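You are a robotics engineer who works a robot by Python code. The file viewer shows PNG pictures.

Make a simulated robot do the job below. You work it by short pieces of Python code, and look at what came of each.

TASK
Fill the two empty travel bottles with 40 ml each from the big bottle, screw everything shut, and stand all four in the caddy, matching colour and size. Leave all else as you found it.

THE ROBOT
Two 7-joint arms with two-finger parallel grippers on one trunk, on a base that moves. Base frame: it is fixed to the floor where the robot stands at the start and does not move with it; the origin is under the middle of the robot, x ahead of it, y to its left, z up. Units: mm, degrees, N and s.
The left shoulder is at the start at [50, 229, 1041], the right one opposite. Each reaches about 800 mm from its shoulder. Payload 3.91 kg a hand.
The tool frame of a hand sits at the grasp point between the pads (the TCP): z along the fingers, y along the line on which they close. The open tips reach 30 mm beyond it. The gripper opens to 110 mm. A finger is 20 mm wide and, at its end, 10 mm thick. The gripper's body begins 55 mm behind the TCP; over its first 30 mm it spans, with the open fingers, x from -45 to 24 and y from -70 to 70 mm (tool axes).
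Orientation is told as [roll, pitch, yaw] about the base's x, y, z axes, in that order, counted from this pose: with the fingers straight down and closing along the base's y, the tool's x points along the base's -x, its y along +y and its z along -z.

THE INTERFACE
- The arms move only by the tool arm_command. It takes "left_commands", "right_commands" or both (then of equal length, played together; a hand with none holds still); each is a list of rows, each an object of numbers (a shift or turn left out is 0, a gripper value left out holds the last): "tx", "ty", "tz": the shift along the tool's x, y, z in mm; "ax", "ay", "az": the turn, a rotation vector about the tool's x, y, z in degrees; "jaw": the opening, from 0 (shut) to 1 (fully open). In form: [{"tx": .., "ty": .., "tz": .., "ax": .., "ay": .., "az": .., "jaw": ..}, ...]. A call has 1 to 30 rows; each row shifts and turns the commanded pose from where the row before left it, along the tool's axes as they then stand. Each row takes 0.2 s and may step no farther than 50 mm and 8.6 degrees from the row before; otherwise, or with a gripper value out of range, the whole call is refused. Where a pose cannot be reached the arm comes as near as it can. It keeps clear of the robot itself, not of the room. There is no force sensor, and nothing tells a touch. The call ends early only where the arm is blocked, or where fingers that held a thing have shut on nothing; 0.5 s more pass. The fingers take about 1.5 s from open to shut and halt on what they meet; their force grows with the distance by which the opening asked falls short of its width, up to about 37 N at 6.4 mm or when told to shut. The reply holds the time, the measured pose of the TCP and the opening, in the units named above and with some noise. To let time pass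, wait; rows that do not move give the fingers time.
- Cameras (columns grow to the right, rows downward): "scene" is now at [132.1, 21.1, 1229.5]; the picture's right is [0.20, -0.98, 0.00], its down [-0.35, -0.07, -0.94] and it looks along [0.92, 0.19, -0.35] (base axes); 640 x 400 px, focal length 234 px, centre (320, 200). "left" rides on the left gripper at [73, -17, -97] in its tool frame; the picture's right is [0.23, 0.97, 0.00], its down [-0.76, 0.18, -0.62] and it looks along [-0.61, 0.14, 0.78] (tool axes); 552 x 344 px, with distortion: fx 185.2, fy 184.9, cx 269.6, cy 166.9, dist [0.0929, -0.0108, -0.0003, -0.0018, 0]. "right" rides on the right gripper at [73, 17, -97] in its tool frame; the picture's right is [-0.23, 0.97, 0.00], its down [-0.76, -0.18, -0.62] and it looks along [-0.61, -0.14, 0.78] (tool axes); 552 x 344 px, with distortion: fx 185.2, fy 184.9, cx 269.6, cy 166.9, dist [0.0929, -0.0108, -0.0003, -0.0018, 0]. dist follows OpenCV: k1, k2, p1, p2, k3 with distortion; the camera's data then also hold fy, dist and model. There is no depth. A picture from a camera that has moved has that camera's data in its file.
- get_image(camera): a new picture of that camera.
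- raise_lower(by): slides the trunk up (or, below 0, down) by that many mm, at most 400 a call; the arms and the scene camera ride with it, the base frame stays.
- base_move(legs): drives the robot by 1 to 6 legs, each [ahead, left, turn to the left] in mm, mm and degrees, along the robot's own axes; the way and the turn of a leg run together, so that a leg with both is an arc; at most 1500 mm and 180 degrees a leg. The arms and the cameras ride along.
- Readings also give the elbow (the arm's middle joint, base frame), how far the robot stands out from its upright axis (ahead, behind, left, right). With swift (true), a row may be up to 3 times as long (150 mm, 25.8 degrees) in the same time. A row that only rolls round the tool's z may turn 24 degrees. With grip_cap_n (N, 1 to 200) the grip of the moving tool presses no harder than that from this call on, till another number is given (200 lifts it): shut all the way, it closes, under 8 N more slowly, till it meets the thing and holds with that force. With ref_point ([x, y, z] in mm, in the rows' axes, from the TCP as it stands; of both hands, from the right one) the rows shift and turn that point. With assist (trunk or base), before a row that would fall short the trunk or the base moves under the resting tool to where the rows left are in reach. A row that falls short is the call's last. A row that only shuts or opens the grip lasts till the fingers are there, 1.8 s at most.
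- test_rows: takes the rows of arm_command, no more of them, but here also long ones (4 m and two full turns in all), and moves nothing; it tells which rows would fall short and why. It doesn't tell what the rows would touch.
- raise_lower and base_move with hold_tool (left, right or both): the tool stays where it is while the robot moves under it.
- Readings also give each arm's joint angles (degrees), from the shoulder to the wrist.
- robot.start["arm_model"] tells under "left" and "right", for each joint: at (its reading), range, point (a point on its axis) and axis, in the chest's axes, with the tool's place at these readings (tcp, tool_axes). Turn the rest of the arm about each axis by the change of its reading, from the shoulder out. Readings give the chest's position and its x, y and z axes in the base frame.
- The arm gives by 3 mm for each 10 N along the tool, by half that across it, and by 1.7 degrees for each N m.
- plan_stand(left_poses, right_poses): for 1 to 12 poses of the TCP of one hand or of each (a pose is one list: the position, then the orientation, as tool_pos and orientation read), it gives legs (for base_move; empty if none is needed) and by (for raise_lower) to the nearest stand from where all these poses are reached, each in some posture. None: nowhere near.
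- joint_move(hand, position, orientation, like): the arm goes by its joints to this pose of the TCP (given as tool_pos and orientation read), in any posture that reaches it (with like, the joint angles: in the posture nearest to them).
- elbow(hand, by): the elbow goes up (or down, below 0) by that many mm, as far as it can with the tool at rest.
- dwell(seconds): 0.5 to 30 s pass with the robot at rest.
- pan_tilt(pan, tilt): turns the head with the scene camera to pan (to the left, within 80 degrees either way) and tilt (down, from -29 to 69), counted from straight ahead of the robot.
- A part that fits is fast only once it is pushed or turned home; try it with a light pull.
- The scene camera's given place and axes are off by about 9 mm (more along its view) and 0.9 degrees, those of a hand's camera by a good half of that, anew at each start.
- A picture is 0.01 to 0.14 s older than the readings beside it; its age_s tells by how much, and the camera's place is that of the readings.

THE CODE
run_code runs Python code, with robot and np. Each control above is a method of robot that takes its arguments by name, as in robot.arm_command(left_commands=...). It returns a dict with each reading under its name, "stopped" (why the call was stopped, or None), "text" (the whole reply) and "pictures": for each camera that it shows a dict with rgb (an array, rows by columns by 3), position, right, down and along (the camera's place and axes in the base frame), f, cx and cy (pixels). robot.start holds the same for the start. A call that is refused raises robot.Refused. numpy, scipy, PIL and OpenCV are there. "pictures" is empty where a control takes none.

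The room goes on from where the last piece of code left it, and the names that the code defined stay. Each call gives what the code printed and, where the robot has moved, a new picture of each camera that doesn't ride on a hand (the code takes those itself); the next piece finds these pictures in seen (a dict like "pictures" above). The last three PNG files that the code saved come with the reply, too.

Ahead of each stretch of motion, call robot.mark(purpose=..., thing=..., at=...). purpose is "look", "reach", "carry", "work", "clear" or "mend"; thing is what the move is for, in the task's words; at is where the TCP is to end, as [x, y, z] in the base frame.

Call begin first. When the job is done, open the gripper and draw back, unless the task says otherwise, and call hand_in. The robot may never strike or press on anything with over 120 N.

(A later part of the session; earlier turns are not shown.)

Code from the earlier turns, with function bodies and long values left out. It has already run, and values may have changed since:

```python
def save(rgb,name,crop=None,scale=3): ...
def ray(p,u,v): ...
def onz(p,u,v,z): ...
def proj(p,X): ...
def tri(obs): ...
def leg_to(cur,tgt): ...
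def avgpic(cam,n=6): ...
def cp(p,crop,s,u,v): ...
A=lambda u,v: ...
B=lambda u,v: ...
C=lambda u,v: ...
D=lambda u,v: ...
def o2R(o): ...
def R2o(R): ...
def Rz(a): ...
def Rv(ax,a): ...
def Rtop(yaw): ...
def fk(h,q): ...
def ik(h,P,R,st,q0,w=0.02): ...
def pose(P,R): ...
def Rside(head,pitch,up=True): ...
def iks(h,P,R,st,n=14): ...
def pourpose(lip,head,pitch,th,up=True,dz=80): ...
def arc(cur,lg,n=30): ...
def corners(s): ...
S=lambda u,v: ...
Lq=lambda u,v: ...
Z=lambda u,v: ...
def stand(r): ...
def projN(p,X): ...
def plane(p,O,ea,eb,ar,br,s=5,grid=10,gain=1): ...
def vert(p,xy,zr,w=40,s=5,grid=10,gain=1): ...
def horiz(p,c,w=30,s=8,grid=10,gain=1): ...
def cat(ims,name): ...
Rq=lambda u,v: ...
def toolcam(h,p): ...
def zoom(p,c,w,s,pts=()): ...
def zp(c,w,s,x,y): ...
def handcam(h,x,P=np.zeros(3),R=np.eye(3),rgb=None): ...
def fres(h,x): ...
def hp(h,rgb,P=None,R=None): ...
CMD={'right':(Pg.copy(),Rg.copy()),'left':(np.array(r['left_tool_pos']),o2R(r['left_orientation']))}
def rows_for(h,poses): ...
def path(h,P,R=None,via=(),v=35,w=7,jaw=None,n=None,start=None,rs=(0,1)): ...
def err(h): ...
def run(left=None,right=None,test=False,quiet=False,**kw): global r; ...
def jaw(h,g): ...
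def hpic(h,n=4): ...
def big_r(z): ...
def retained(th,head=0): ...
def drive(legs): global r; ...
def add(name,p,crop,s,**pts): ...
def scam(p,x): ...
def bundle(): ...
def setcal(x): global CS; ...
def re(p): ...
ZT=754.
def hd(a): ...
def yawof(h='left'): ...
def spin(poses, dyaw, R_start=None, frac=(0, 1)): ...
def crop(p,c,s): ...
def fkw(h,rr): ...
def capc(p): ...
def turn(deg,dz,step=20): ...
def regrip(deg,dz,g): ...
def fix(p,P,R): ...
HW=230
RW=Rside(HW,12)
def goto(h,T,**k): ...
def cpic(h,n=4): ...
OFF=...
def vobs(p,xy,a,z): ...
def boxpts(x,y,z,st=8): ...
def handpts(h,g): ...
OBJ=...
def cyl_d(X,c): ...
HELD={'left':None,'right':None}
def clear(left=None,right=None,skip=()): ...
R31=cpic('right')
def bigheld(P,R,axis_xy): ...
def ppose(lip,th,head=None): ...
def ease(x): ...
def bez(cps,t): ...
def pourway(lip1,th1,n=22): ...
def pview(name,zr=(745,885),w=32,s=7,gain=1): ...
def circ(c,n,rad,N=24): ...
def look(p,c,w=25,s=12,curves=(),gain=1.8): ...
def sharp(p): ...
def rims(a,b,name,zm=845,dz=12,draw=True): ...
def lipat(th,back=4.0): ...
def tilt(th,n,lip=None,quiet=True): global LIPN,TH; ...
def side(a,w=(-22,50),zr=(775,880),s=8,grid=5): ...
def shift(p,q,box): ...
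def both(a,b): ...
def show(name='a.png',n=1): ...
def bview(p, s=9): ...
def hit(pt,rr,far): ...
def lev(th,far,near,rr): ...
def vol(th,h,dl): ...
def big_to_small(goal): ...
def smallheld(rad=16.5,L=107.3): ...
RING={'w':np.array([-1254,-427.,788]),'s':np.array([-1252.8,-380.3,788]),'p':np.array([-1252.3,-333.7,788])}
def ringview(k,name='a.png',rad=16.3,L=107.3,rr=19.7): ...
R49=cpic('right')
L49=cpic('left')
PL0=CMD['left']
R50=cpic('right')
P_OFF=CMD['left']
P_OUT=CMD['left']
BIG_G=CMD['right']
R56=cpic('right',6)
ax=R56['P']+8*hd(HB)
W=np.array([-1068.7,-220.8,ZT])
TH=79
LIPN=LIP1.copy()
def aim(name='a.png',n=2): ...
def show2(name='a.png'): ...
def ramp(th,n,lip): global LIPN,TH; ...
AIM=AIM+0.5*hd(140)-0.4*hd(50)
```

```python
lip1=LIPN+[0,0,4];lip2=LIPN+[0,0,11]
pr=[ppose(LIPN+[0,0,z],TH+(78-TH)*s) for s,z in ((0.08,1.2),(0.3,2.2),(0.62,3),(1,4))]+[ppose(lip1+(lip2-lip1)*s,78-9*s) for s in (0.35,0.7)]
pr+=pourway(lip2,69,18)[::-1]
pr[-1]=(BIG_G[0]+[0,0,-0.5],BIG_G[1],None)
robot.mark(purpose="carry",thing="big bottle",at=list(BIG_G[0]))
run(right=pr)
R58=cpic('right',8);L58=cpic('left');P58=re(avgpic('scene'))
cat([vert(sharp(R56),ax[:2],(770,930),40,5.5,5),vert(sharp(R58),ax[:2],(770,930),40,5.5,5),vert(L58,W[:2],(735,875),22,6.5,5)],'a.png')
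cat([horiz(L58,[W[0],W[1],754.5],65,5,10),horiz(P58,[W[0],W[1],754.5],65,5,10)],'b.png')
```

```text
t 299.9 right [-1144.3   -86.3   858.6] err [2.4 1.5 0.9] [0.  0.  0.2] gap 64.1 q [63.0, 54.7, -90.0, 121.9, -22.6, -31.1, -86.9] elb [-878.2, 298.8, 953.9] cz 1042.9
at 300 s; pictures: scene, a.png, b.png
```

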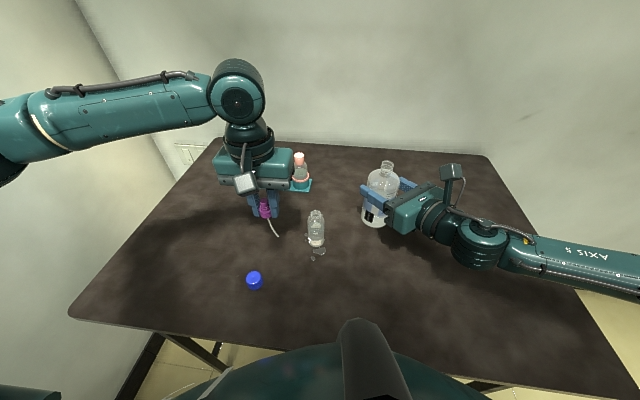

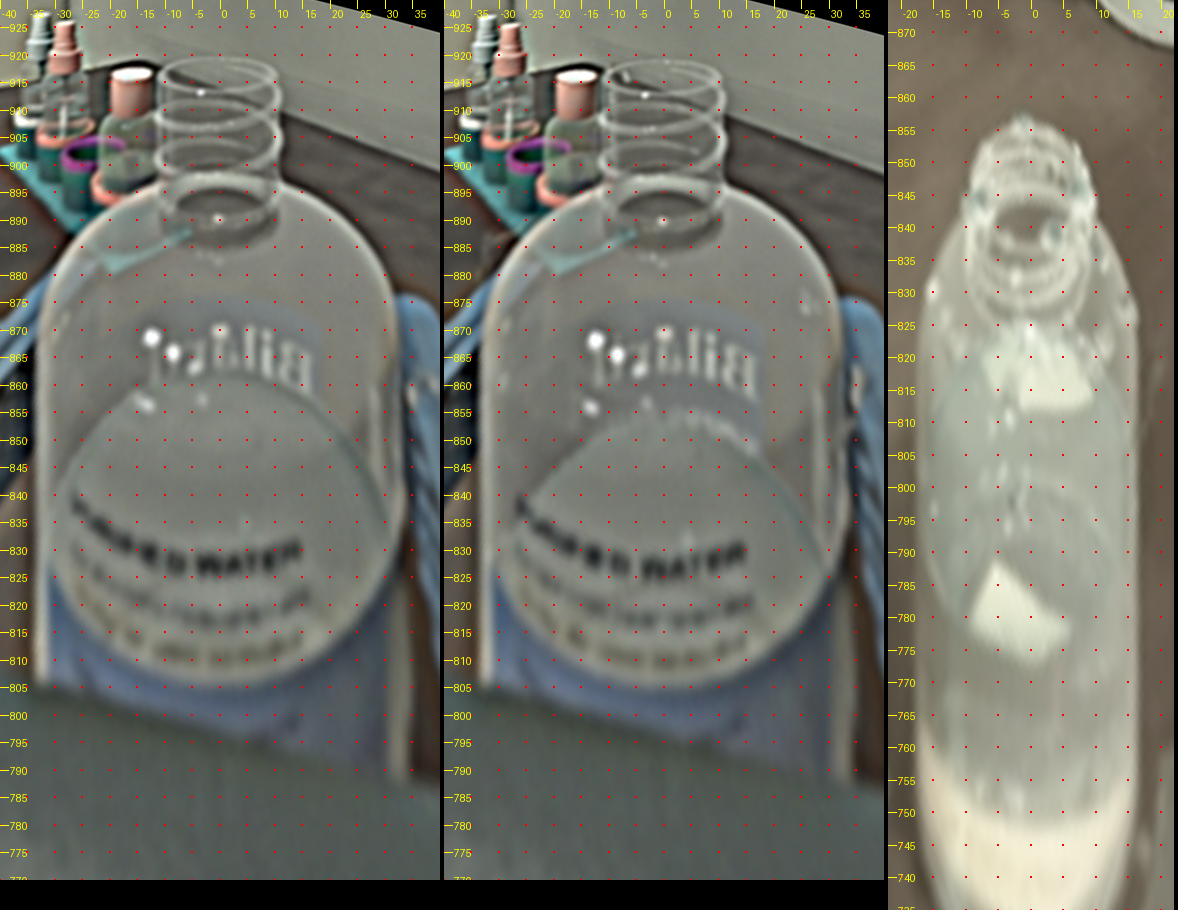

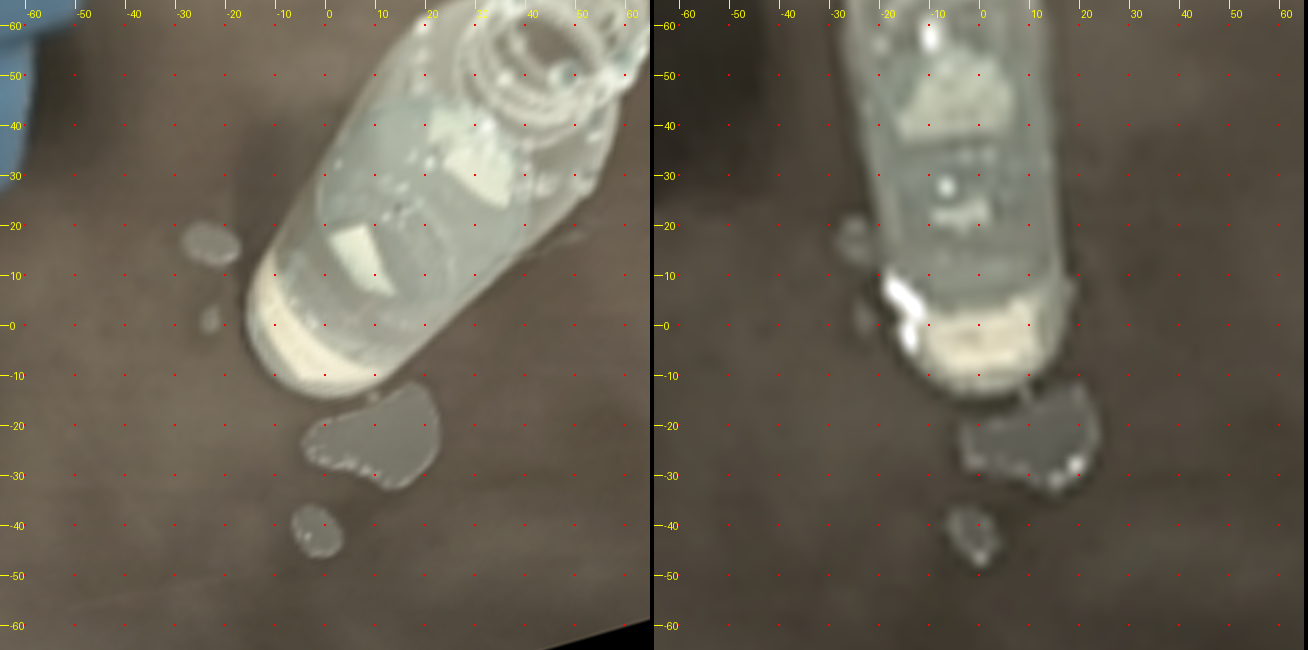

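```python
R58=cpic('right',8)
cat([vert(sharp(fix(p,R56['P'],R56['R'])),ax[:2],(835,885),22,10,5) for p in (R31,R56,R58)],'b.png')
HELD['right']=None
BIG=np.array([ax[0]+1.5,ax[1]+0.7,ZT]);OBJ['big']=[(BIG[0],BIG[1],*c[2:]) for c in OBJ['big']]
GP=(W-11*hd(HW)+[0,0,42]-OFF['right'][0],RW)
robot.mark(purpose="reach",thing="purple travel bottle",at=list(GP[0]))
run(right=jaw('right',88))
pr=big_to_small(GP)
pl=path('left',P_OUT[0]-[0,0,3],P_OUT[1],via=[CMD['left'][0]+[0,0,90],P_OUT[0]+[5,-50,20]],n=len(pr))
clear(pl,pr);run(left=pl,right=pr)
R59=hpic('right');L59=hpic('left');P59=re(avgpic('scene'))
cat([vert(p,W[:2],(740,880),22,7,5) for p in (R59,L59,P59)],'a.png')
```

```text
t 300.7 right [-1144.3   -86.3   858.6] err [ 1.3  1.3 -1.2] [ 0.1 -0.1  0.2] gap 88.0 q [62.7, 54.6, -90.0, 121.7, -23.0, -31.1, -86.7] elb [-876.6, 301.0, 951.1] cz 1042.7
{('l', 'purple'): (8.5, 12), ('l', 'table'): (30.2, 0), ('r', 'big'): (11.8, 0), ('r', 'purple'): (31.4, 12), ('r', 'table'): (18.8, 12)}
t 303.8 left [-1060.8  -226.2   960.8] err [ 1.1  0.4 -0.2] [-0.1 -0.  -0.3] gap 21.9 q [102.0, 24.9, -84.5, 101.9, 103.0, -98.0, 128.8] elb [-978.5, -511.7, 1103.7] cz 1043.4
t 303.8 right [-1022.1  -165.4   803.9] err [ 0.8  1.3 -2.2] [0.2 0.1 0. ] gap 54.1 q [51.1, 46.9, -96.6, 129.6, -34.3, -37.5, -92.1] elb [-877.1, 272.5, 901.0] cz 1043.4
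at 304 s; pictures: scene, b.png, a.png
```

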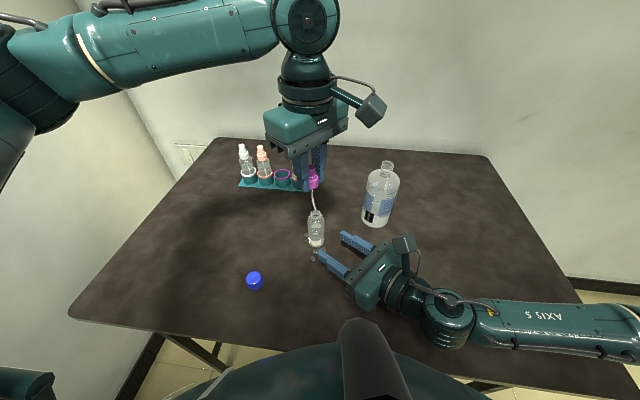

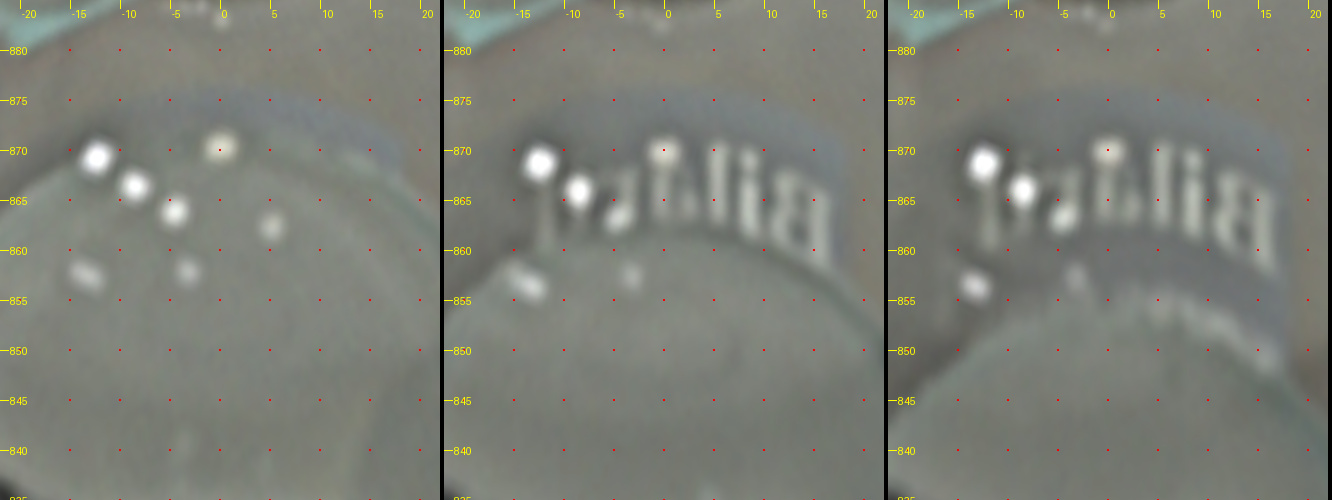

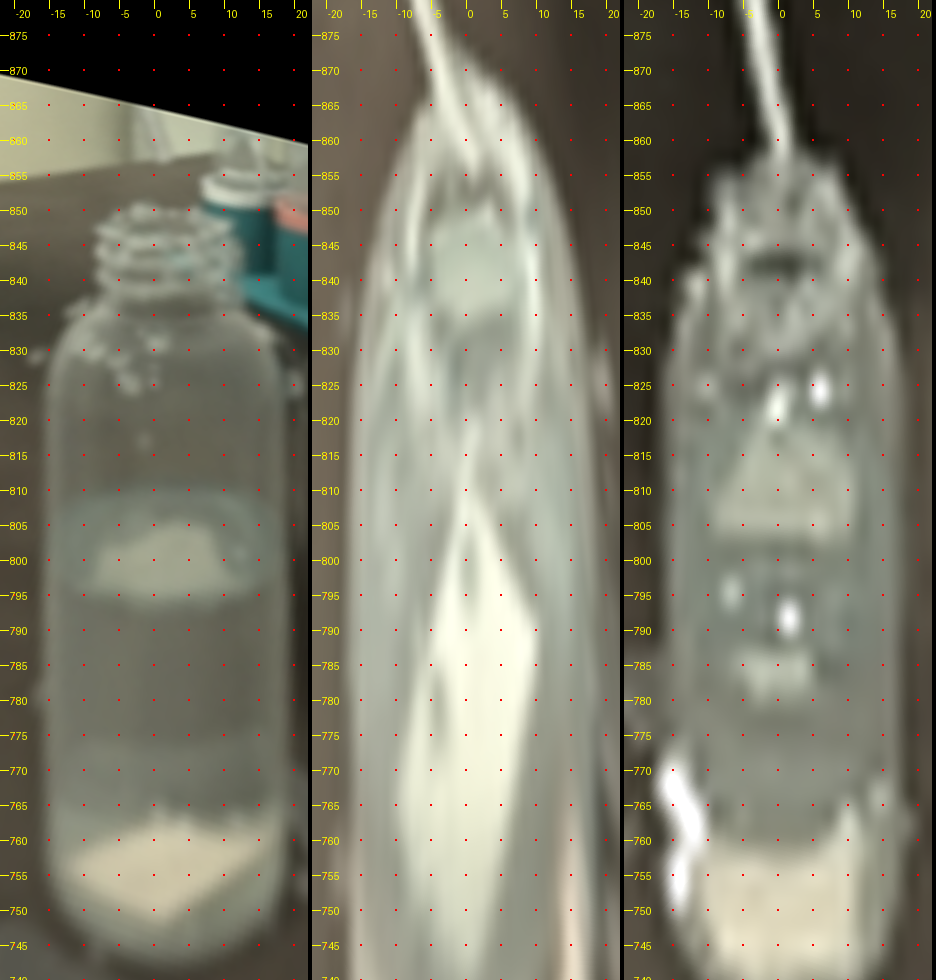

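```python
g=GP[0]+1.2*hd(140)+[0,0,1]
run(right=path('right',g,n=4)+[(g,RW,0)])
robot.mark(purpose="carry",thing="purple travel bottle's cap",at=list(P_OFF[0]))
P=CMD['left'][0];a1=P-[0,0,19]+0.8*hd(140);a2=P_OFF[0]+[0,0,45];a3=P_OFF[0]+[0,0,12]+0.5*hd(140)
pl=path('left',a1,n=3);pl+=path('left',a3,via=[a2+[0,0,8],a2-[0,0,10]],start=pl[-1][:2],n=7)
run(left=pl)
R60=hpic('right');L60=hpic('left');P60=re(avgpic('scene'))
cat([vert(R60,W[:2],(800,880),22,9,5),vert(P60,W[:2],(800,880),22,9,5),horiz(L60,[*L60['P'][:2],756],25,9,5)],'a.png')
print(L60['P'],R60['P'])
```

```text
t 305.7 right [-1062.8  -212.1   796.9] err [ 0.6  1.2 -1.6] [ 0.2 -0.   0. ] gap 33.3 q [55.3, 36.3, -96.6, 119.1, -29.5, -37.2, -91.6] elb [-916.1, 226.6, 892.7] cz 1042.4
t 308.2 left [-1068.9  -220.7   883.8] err [1.8 0.  0.2] [-0.1 -0.  -0.4] gap 21.9 q [94.3, 24.4, -89.4, 103.1, 94.4, -91.5, 128.9] elb [-987.9, -510.1, 1066.2] cz 1042.4
[-1067.1  -220.7   884. ] [-1062.2  -210.7   795.3]
at 309 s; pictures: scene, a.png
```

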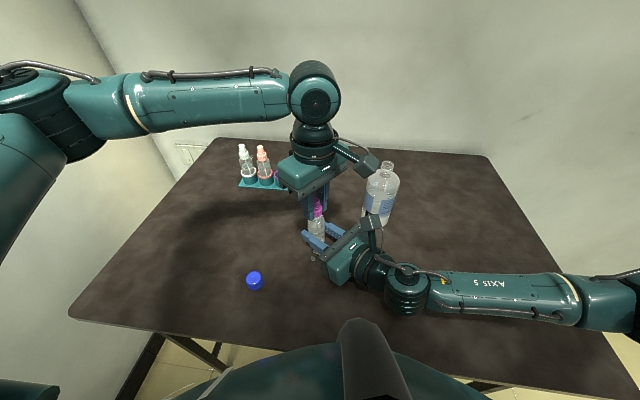

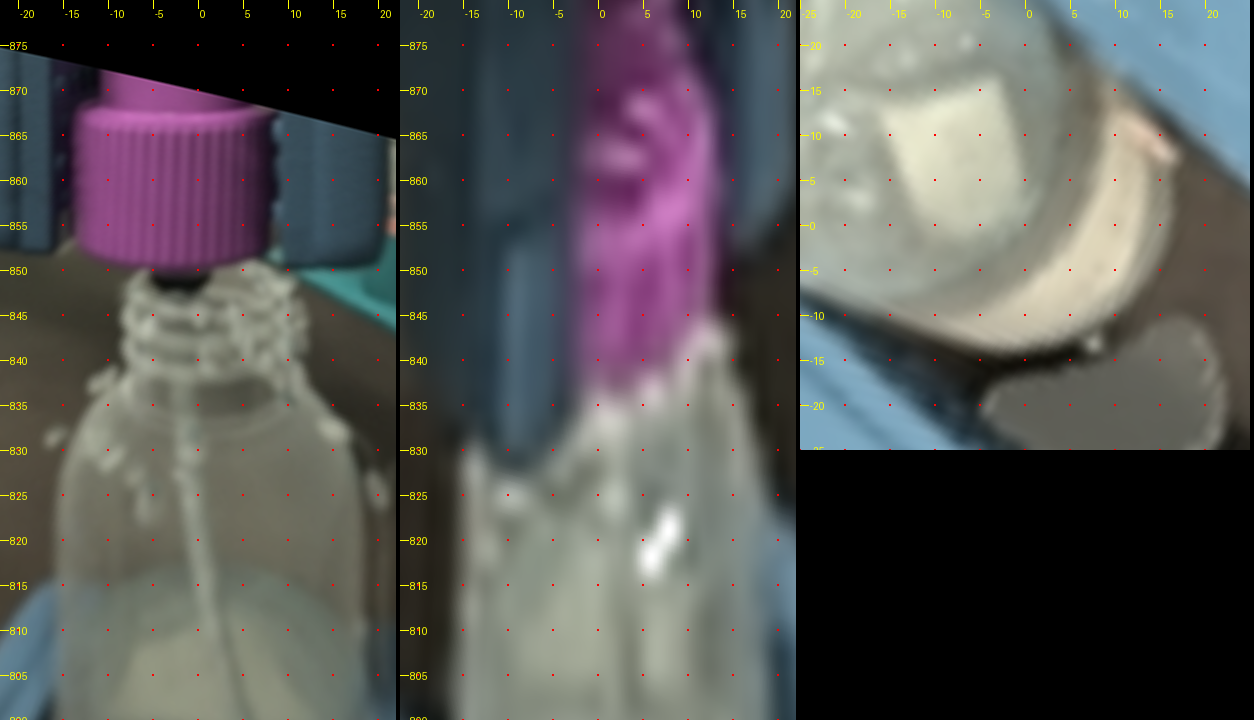

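```python
robot.mark(purpose="work",thing="screw the purple travel bottle shut",at=list(PL0[0]+[0,0,3]))
T=CMD['left'][0]+3.0*hd(140)+1.2*hd(230)-[0,0,3.5]
run(left=path('left',T,n=2))
R61=hpic('right');P61=re(avgpic('scene'))
cat([vert(fix(R61,R60['P'],R60['R']),W[:2],(800,880),22,9,5),vert(P61,W[:2],(800,880),22,9,5)],'a.png')
```

```text
t 309.5 left [-1071.9  -219.7   880.3] err [ 1.6 -0.9  1.1] [-0.1 -0.  -0.4] gap 21.9 q [94.0, 24.3, -89.6, 102.5, 94.0, -91.3, 128.4] elb [-987.3, -510.5, 1062.4] cz 1042.4
at 310 s; pictures: scene, a.png
```

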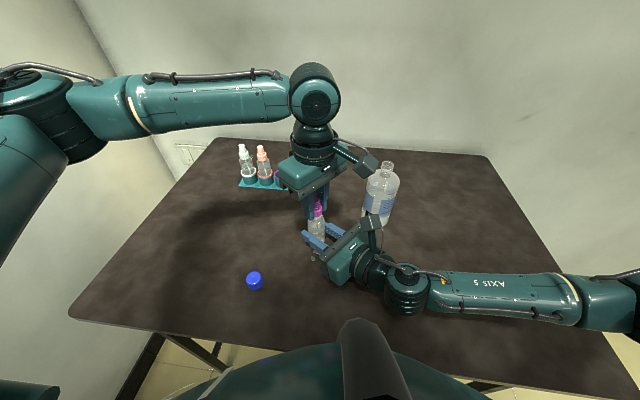

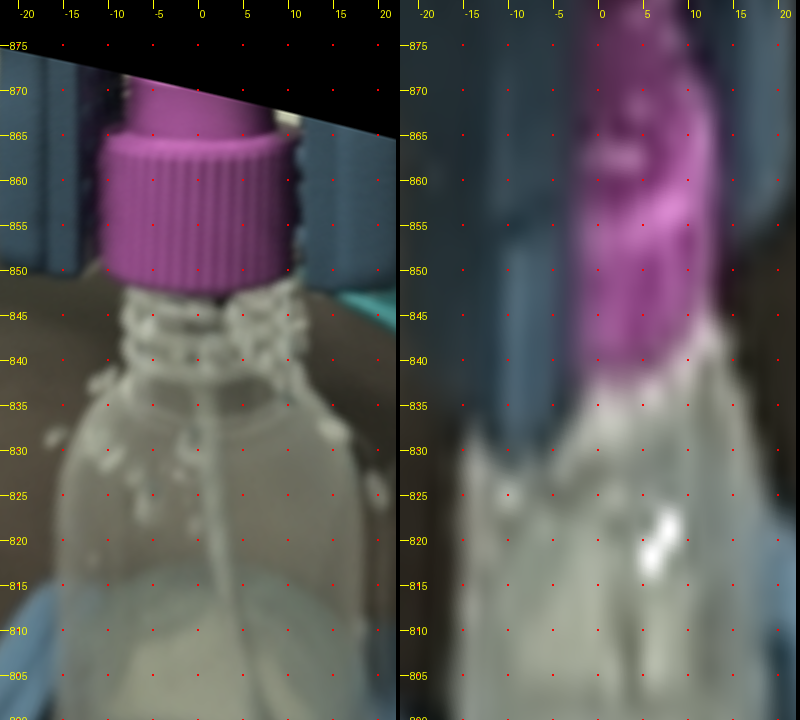

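```python
P,R=CMD['left'];P=P+0.9*hd(140)
pl=[(P+[0,0,-11*s],R@Rz(-20*s),None) for s in (0.05,0.2,0.45,0.75,1)]
run(left=pl)
R62=hpic('right')
run(left=turn(-305,-2.6,20),swift=True)
R63=hpic('right');print(err('right'))
cat([vert(fix(p,R60['P'],R60['R']),W[:2],(790,875),22,7,5) for p in (R49,R50,R62,R63)],'a.png')
```

```text
t 311.7 left [-1072.6  -219.2   869.3] err [ 1.3 -1.   9.3] [ 0.1 -0.1 -0.2] gap 21.9 q [94.4, 24.0, -90.8, 101.6, 94.3, -90.2, 148.0] elb [-987.1, -510.2, 1064.2] cz 1043.2
t 315.6 left [-1072.6  -219.2   866.7] err [ 1.3 -0.3  1.1] [-0.3 -0.4 -0.3] gap 21.9 q [90.5, 23.9, -88.0, 102.0, 91.2, -92.5, -156.6] elb [-988.7, -508.2, 1046.9] cz 1043.6
(array([-0.6,  3.3, -2.4]), array([ 0.1, -0.2, -0.2]))
at 316 s; pictures: scene, a.png
```

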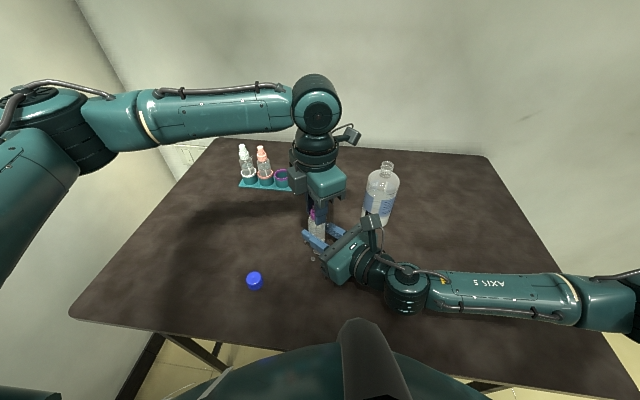

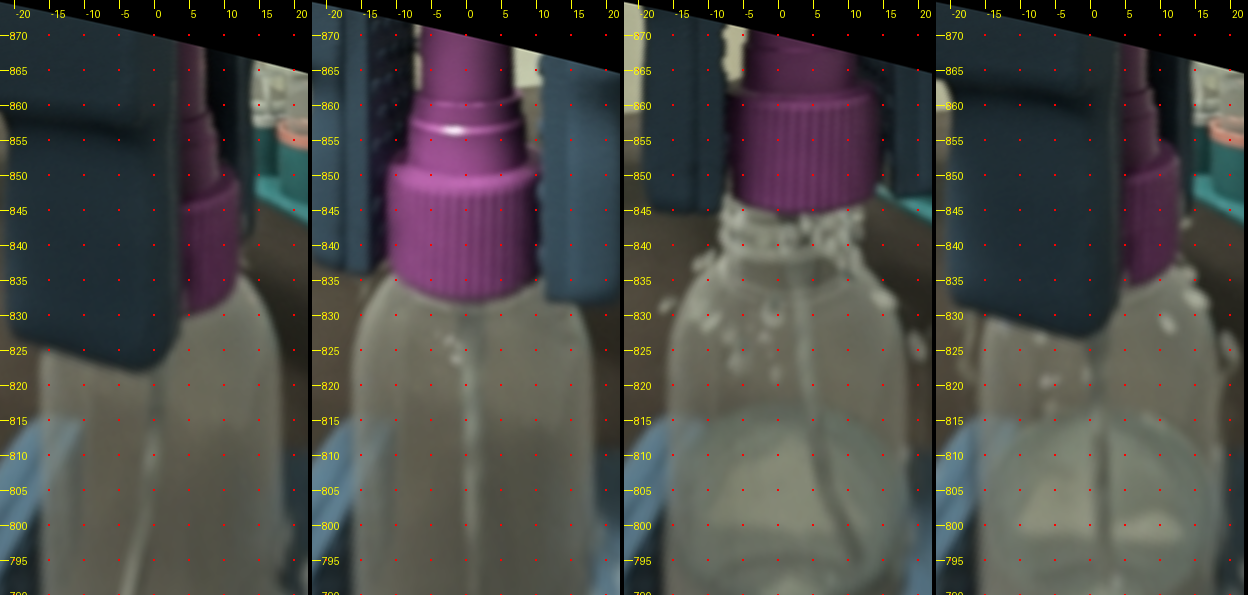

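```python
P,R=CMD['left'];P=P-1.7*hd(140)+[0,0,0.6]
t=[(P,R@Rz(-308*(i+1)/14),None) for i in range(14)]
run(left=jaw('left',33)+t+[(t[-1][0],t[-1][1],0)],swift=True);print(err('right'))
La=hpic('left');R64=hpic('right')
run(left=turn(-308,-2.4,17),swift=True)
R65=hpic('right');L65=hpic('left');print(err('right'))
cat([crop(p,(235,90,305,190),6) for p in (L49,La,L65)],'b.png')
cat([vert(fix(p,R60['P'],R60['R']),W[:2],(750,875),22,7,5) for p in (R49,R50,R64,R65)],'a.png')
```

```text
t 320.1 left [-1071.3  -220.3   867.3] err [ 1.5 -0.4 -0.1] [-0.1 -0.3 -0.1] gap 22.4 q [93.2, 24.4, -91.2, 102.4, 93.2, -89.7, 151.5] elb [-987.4, -509.5, 1057.5] cz 1042.2
(array([ 0.2,  2. , -2.6]), array([ 0.2, -0.1,  0.2]))
t 324.8 left [-1071.3  -220.3   864.9] err [0.5 0.8 0.6] [-0.  -0.3  0.2] gap 22.4 q [90.4, 24.2, -88.1, 102.5, 91.1, -92.1, -155.9] elb [-987.7, -509.2, 1047.0] cz 1042.5
(array([ 1.1,  2.8, -1.4]), array([-0. , -0.2, -0.2]))
at 325 s; pictures: scene, b.png, a.png
```

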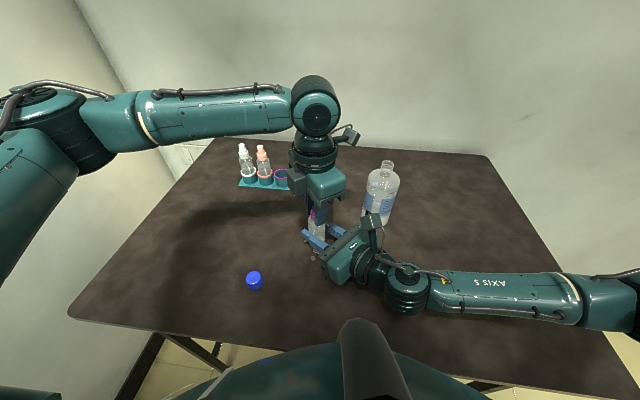

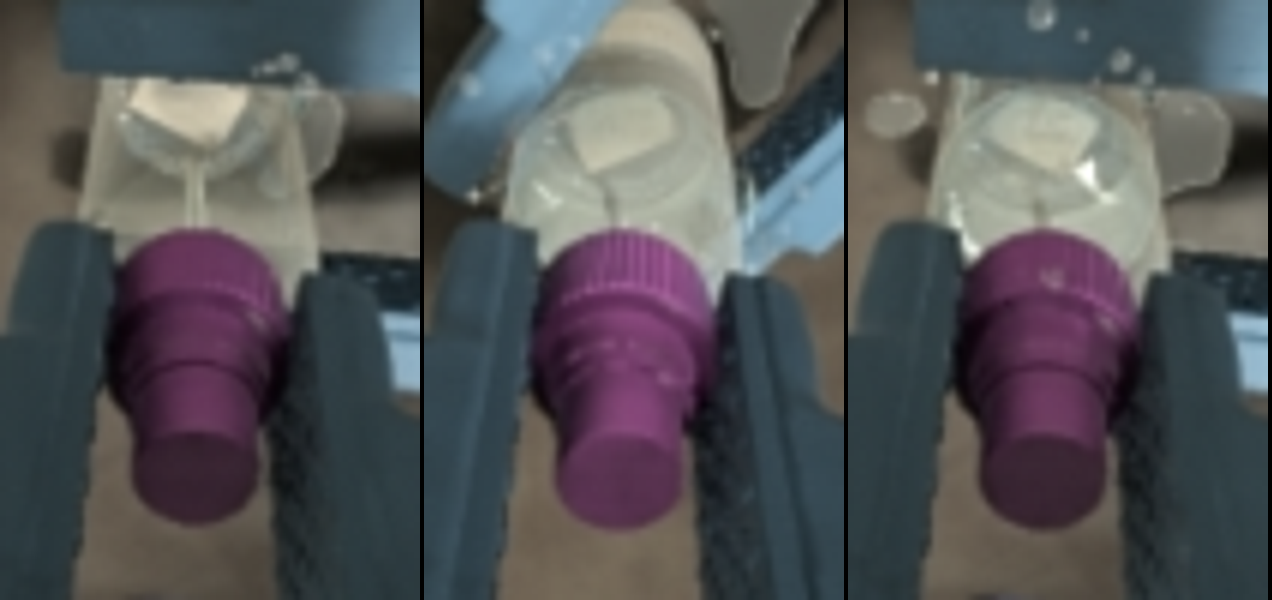

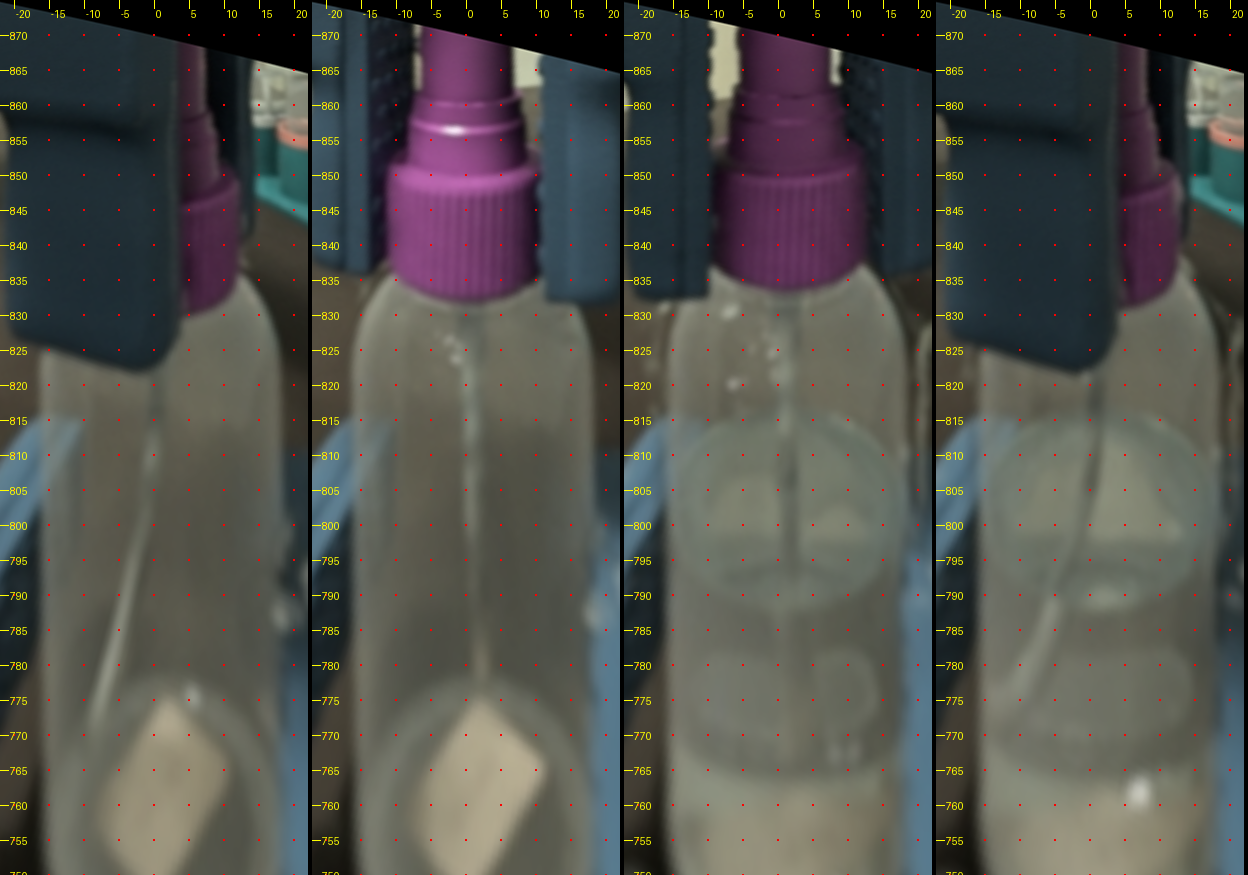

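```python
L65=hpic('left',8);R65=hpic('right',8)
def tv(p,z,w=18,s=12): 
    q=hp('left',p['rgb'],np.zeros(3),Rtop(180));return horiz(sharp(q),[0,0,z],w,s,5)
cat([tv(L49,-3),tv(La,-3),tv(L65,-3)],'a.png')
cat([vert(sharp(fix(p,R60['P'],R60['R'])),W[:2],(750,835),22,10,5) for p in (R49,R65)],'b.png')
```

```text
at 325 s; pictures: a.png, b.png
```

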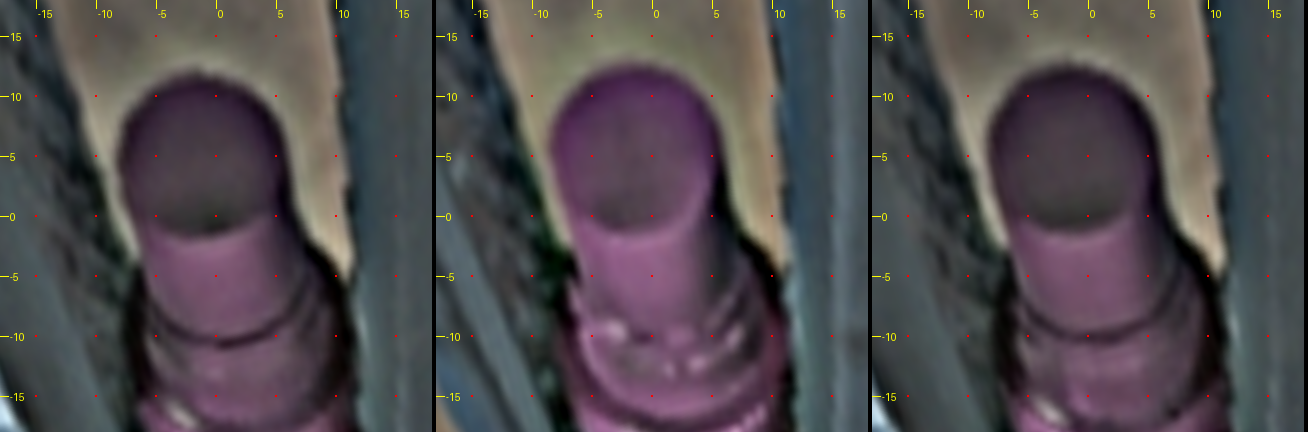

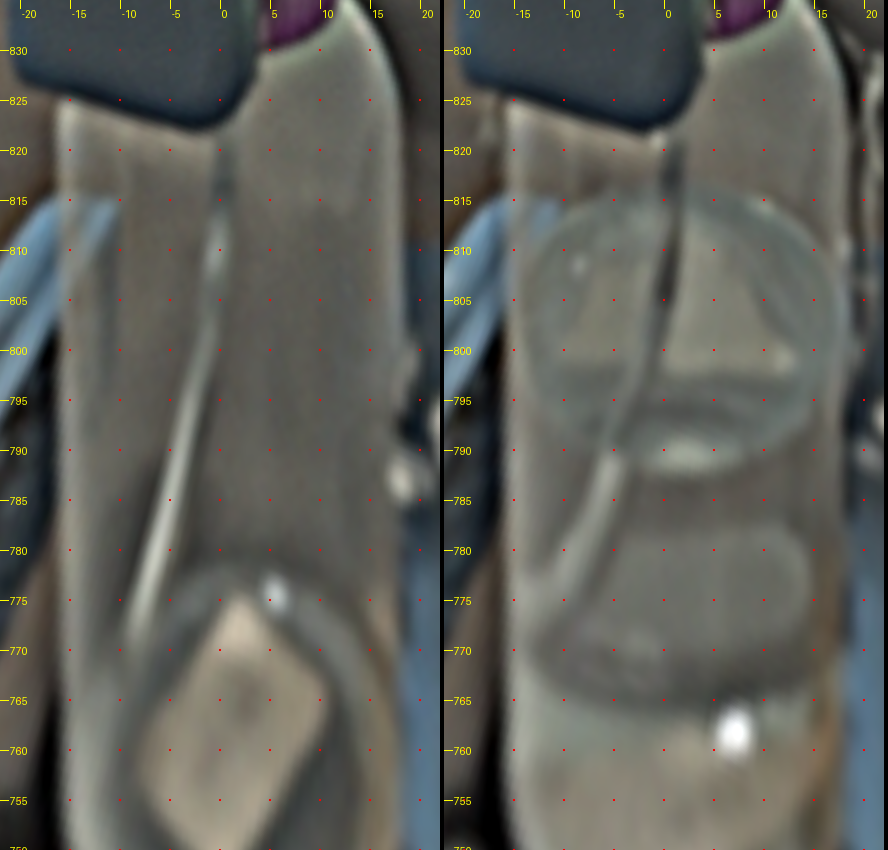

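```python
regrip(170,-0.6,33);print(err('right'))
Ra=hpic('right');La=hpic('left')
run(left=turn(-60,-0.3,12),swift=True);print(err('right'))
Rb=hpic('right');Lb=hpic('left')
cat([vert(fix(p,R60['P'],R60['R']),W[:2],(750,875),22,7,5) for p in (R49,R65,Ra,Rb)],'a.png')
cat([horiz(p,[W[0],W[1],775],22,9,5) for p in (L65,La,Lb)],'b.png')
```

```text
t 327.7 left [-1071.3  -220.3   864.3] err [ 1.6  0.2 -0.1] [ 0.  -0.1 -0.1] gap 22.0 q [91.7, 24.3, -89.5, 102.5, 91.9, -90.7, 13.7] elb [-987.4, -507.8, 1050.9] cz 1042.2
(array([ 0.8,  2.2, -1.9]), array([0.1, 0. , 0.2]))
t 329.1 left [-1071.3  -220.3   864. ] err [ 0.6 -0.2  2.5] [0.1 0.1 0.7] gap 22.7 q [90.2, 24.4, -88.2, 102.7, 90.6, -91.7, -45.3] elb [-987.8, -508.9, 1044.5] cz 1043.9
(array([ 1.8,  2. , -2.6]), array([ 0.2,  0.1, -0.9]))
at 329 s; pictures: scene, a.png, b.png
```

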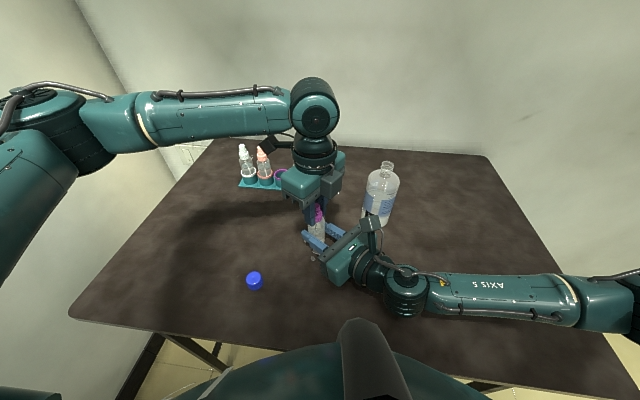

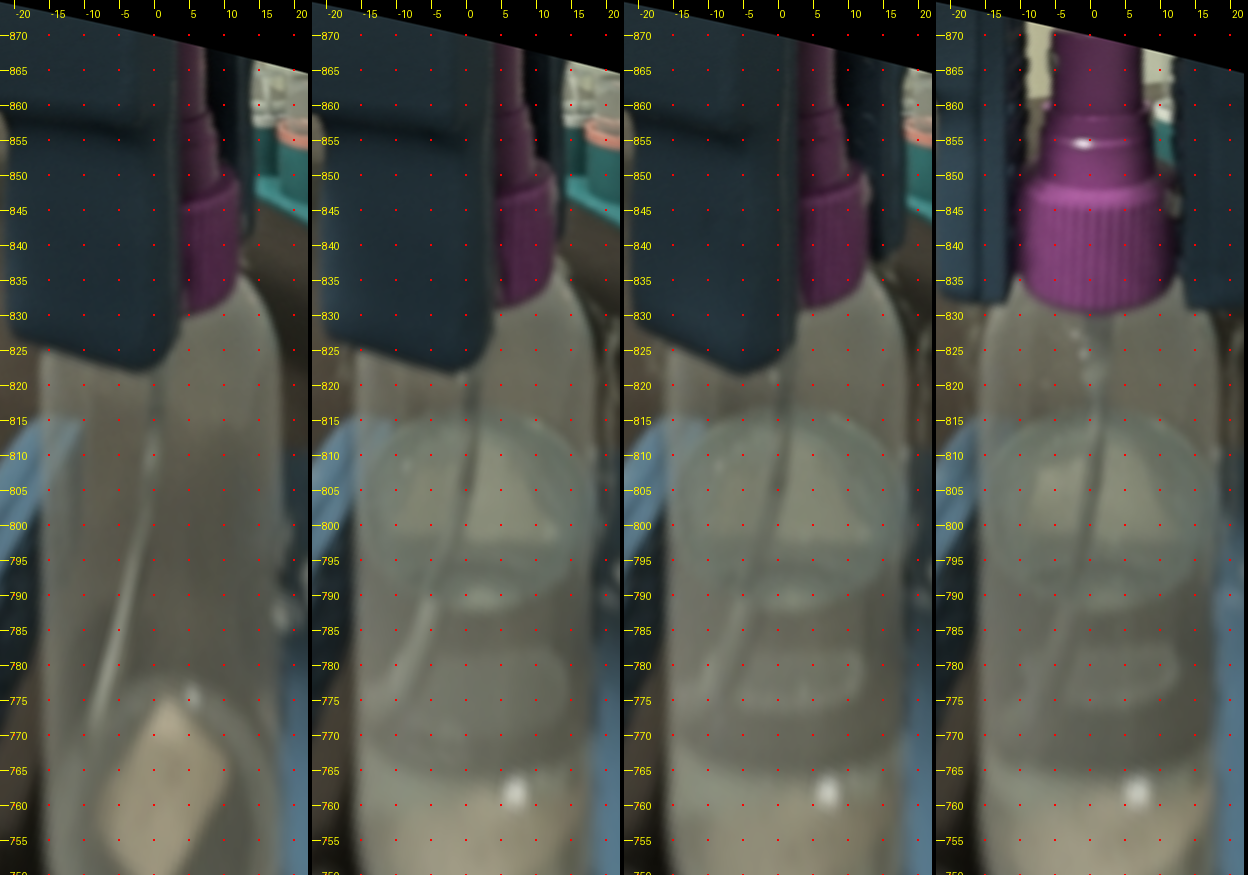

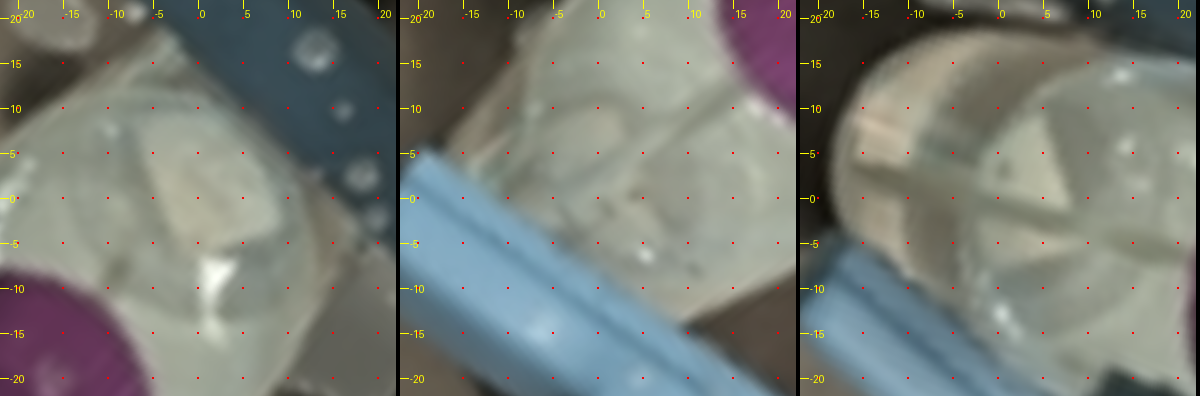

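```python
OFF['left']=(np.array([0.7,0.4,0.5]),np.array([0,0,-0.2]));OFF['right']=(np.array([1.0,1.8,-1.3]),np.array([0.1,0,0.1]))
robot.mark(purpose="carry",thing="purple travel bottle",at=[-1252,-333,869])
run(right=jaw('right',56))
HELD['left']=smallheld(17.2,112);OBJ.pop('purple')
RING['p']=np.array([-1251.9,-332.6,788])
T=RING['p']+[0,0,112+7]-OFF['left'][0]
pl=path('left',T,Rtop(115),via=[CMD['left'][0]+25*hd(230)+[0,0,60],T+[110,0,30],T+[50,0,20]],n=13,rs=(0.1,0.85))
clear(pl);run(left=pl,swift=True)
L66,R66,P66=ringview('p',rad=17,L=112,rr=21)
```

```text
t 329.9 right [-1062.8  -212.1   796.9] err [ 1.2  2.1 -2.1] [0.2 0.  0.2] gap 56.2 q [55.5, 36.2, -96.8, 119.0, -29.6, -37.3, -91.4] elb [-916.6, 226.5, 893.6] cz 1043.9
{('l', 'flip'): (9.6, 12), ('l', 'rings'): (5.5, 12), ('l', 'salmonC'): (12.9, 12), ('l', 'table'): (2.4, 0), 'hands': (10.0, 0)}
t 332.9 left [-1252.6  -333.    906.5] err [ 1.8 -1.2 -1.4] [ 0.1  0.  -0.3] gap 22.2 q [94.6, 20.3, -88.1, 55.5, 91.6, -95.1, -30.4] elb [-992.3, -489.9, 1067.8] cz 1041.9
at 333 s; pictures: scene, a.png, b.png
```

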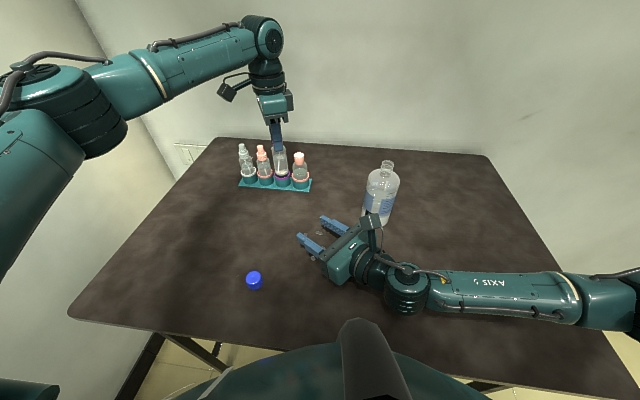

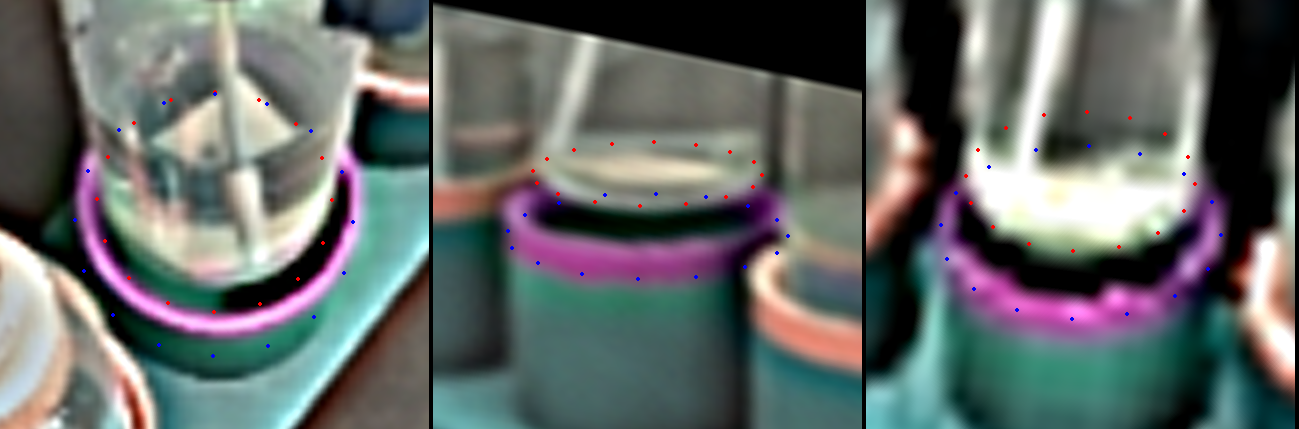

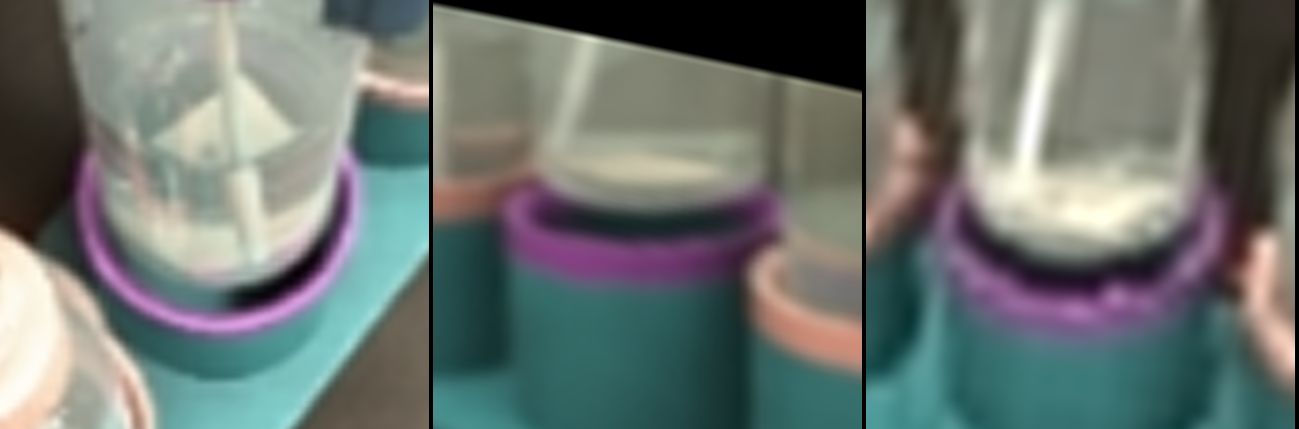

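```python
robot.mark(purpose="carry",thing="purple travel bottle",at=[-1252.3,-333.7,869])
run(left=path('left',[-1252.3,-333.7,892.5],n=3))
a,b,s=ringview('p',L=112)
```

```text
t 334.0 left [-1252.3  -333.7   892.5] err [ 1.3  0.  -0.3] [ 0.1  0.  -0.3] gap 22.2 q [93.3, 20.4, -88.3, 55.8, 90.9, -93.9, -30.3] elb [-995.9, -492.7, 1059.2] cz 1041.9
at 334 s; pictures: scene, a.png, b.png
```

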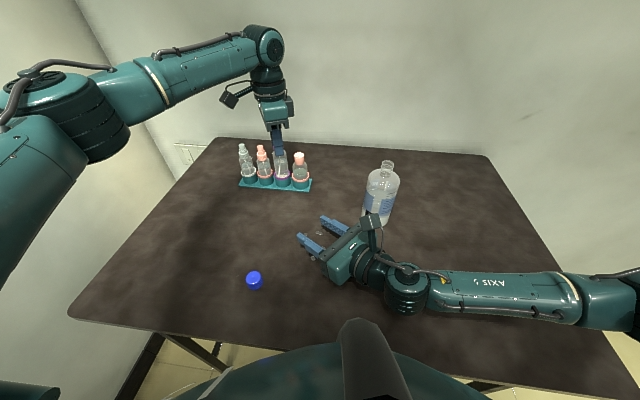

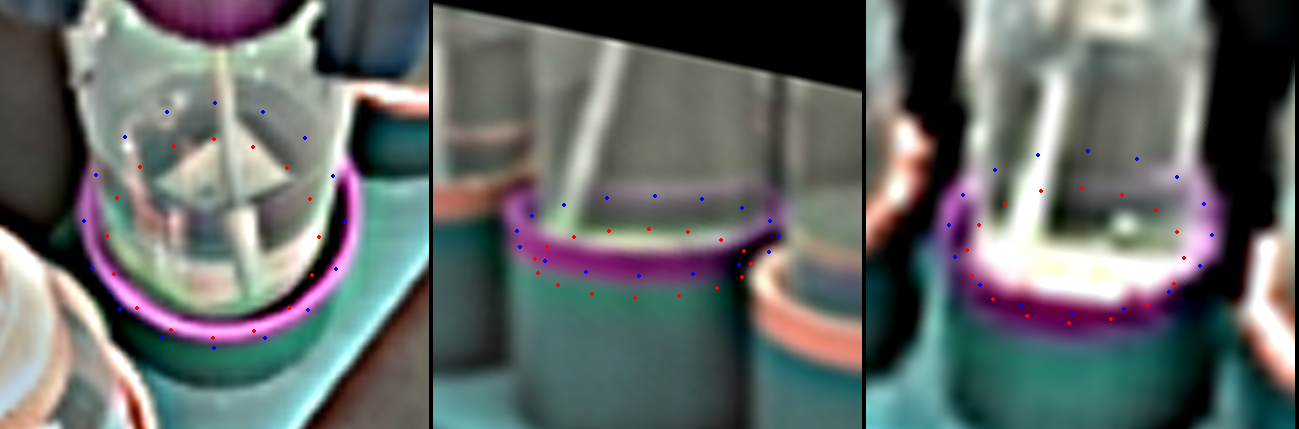

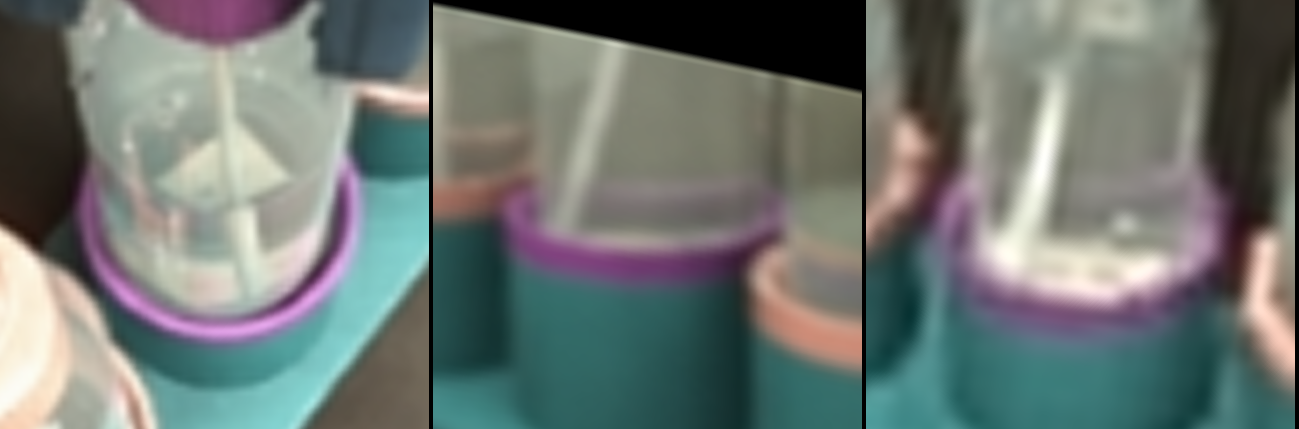

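```python
run(left=path('left',[-1252.5,-333.7,869],n=4))
a,b,s=ringview('p',L=112)
```

```text
t 335.2 left [-1252.5  -333.7   869. ] err [-0.3  0.8 -0.5] [ 0.2  0.2 -0.3] gap 22.2 q [92.3, 20.5, -91.1, 55.9, 91.9, -90.7, -30.4] elb [-995.9, -491.1, 1054.1] cz 1041.6
at 335 s; pictures: scene, a.png, b.png
```

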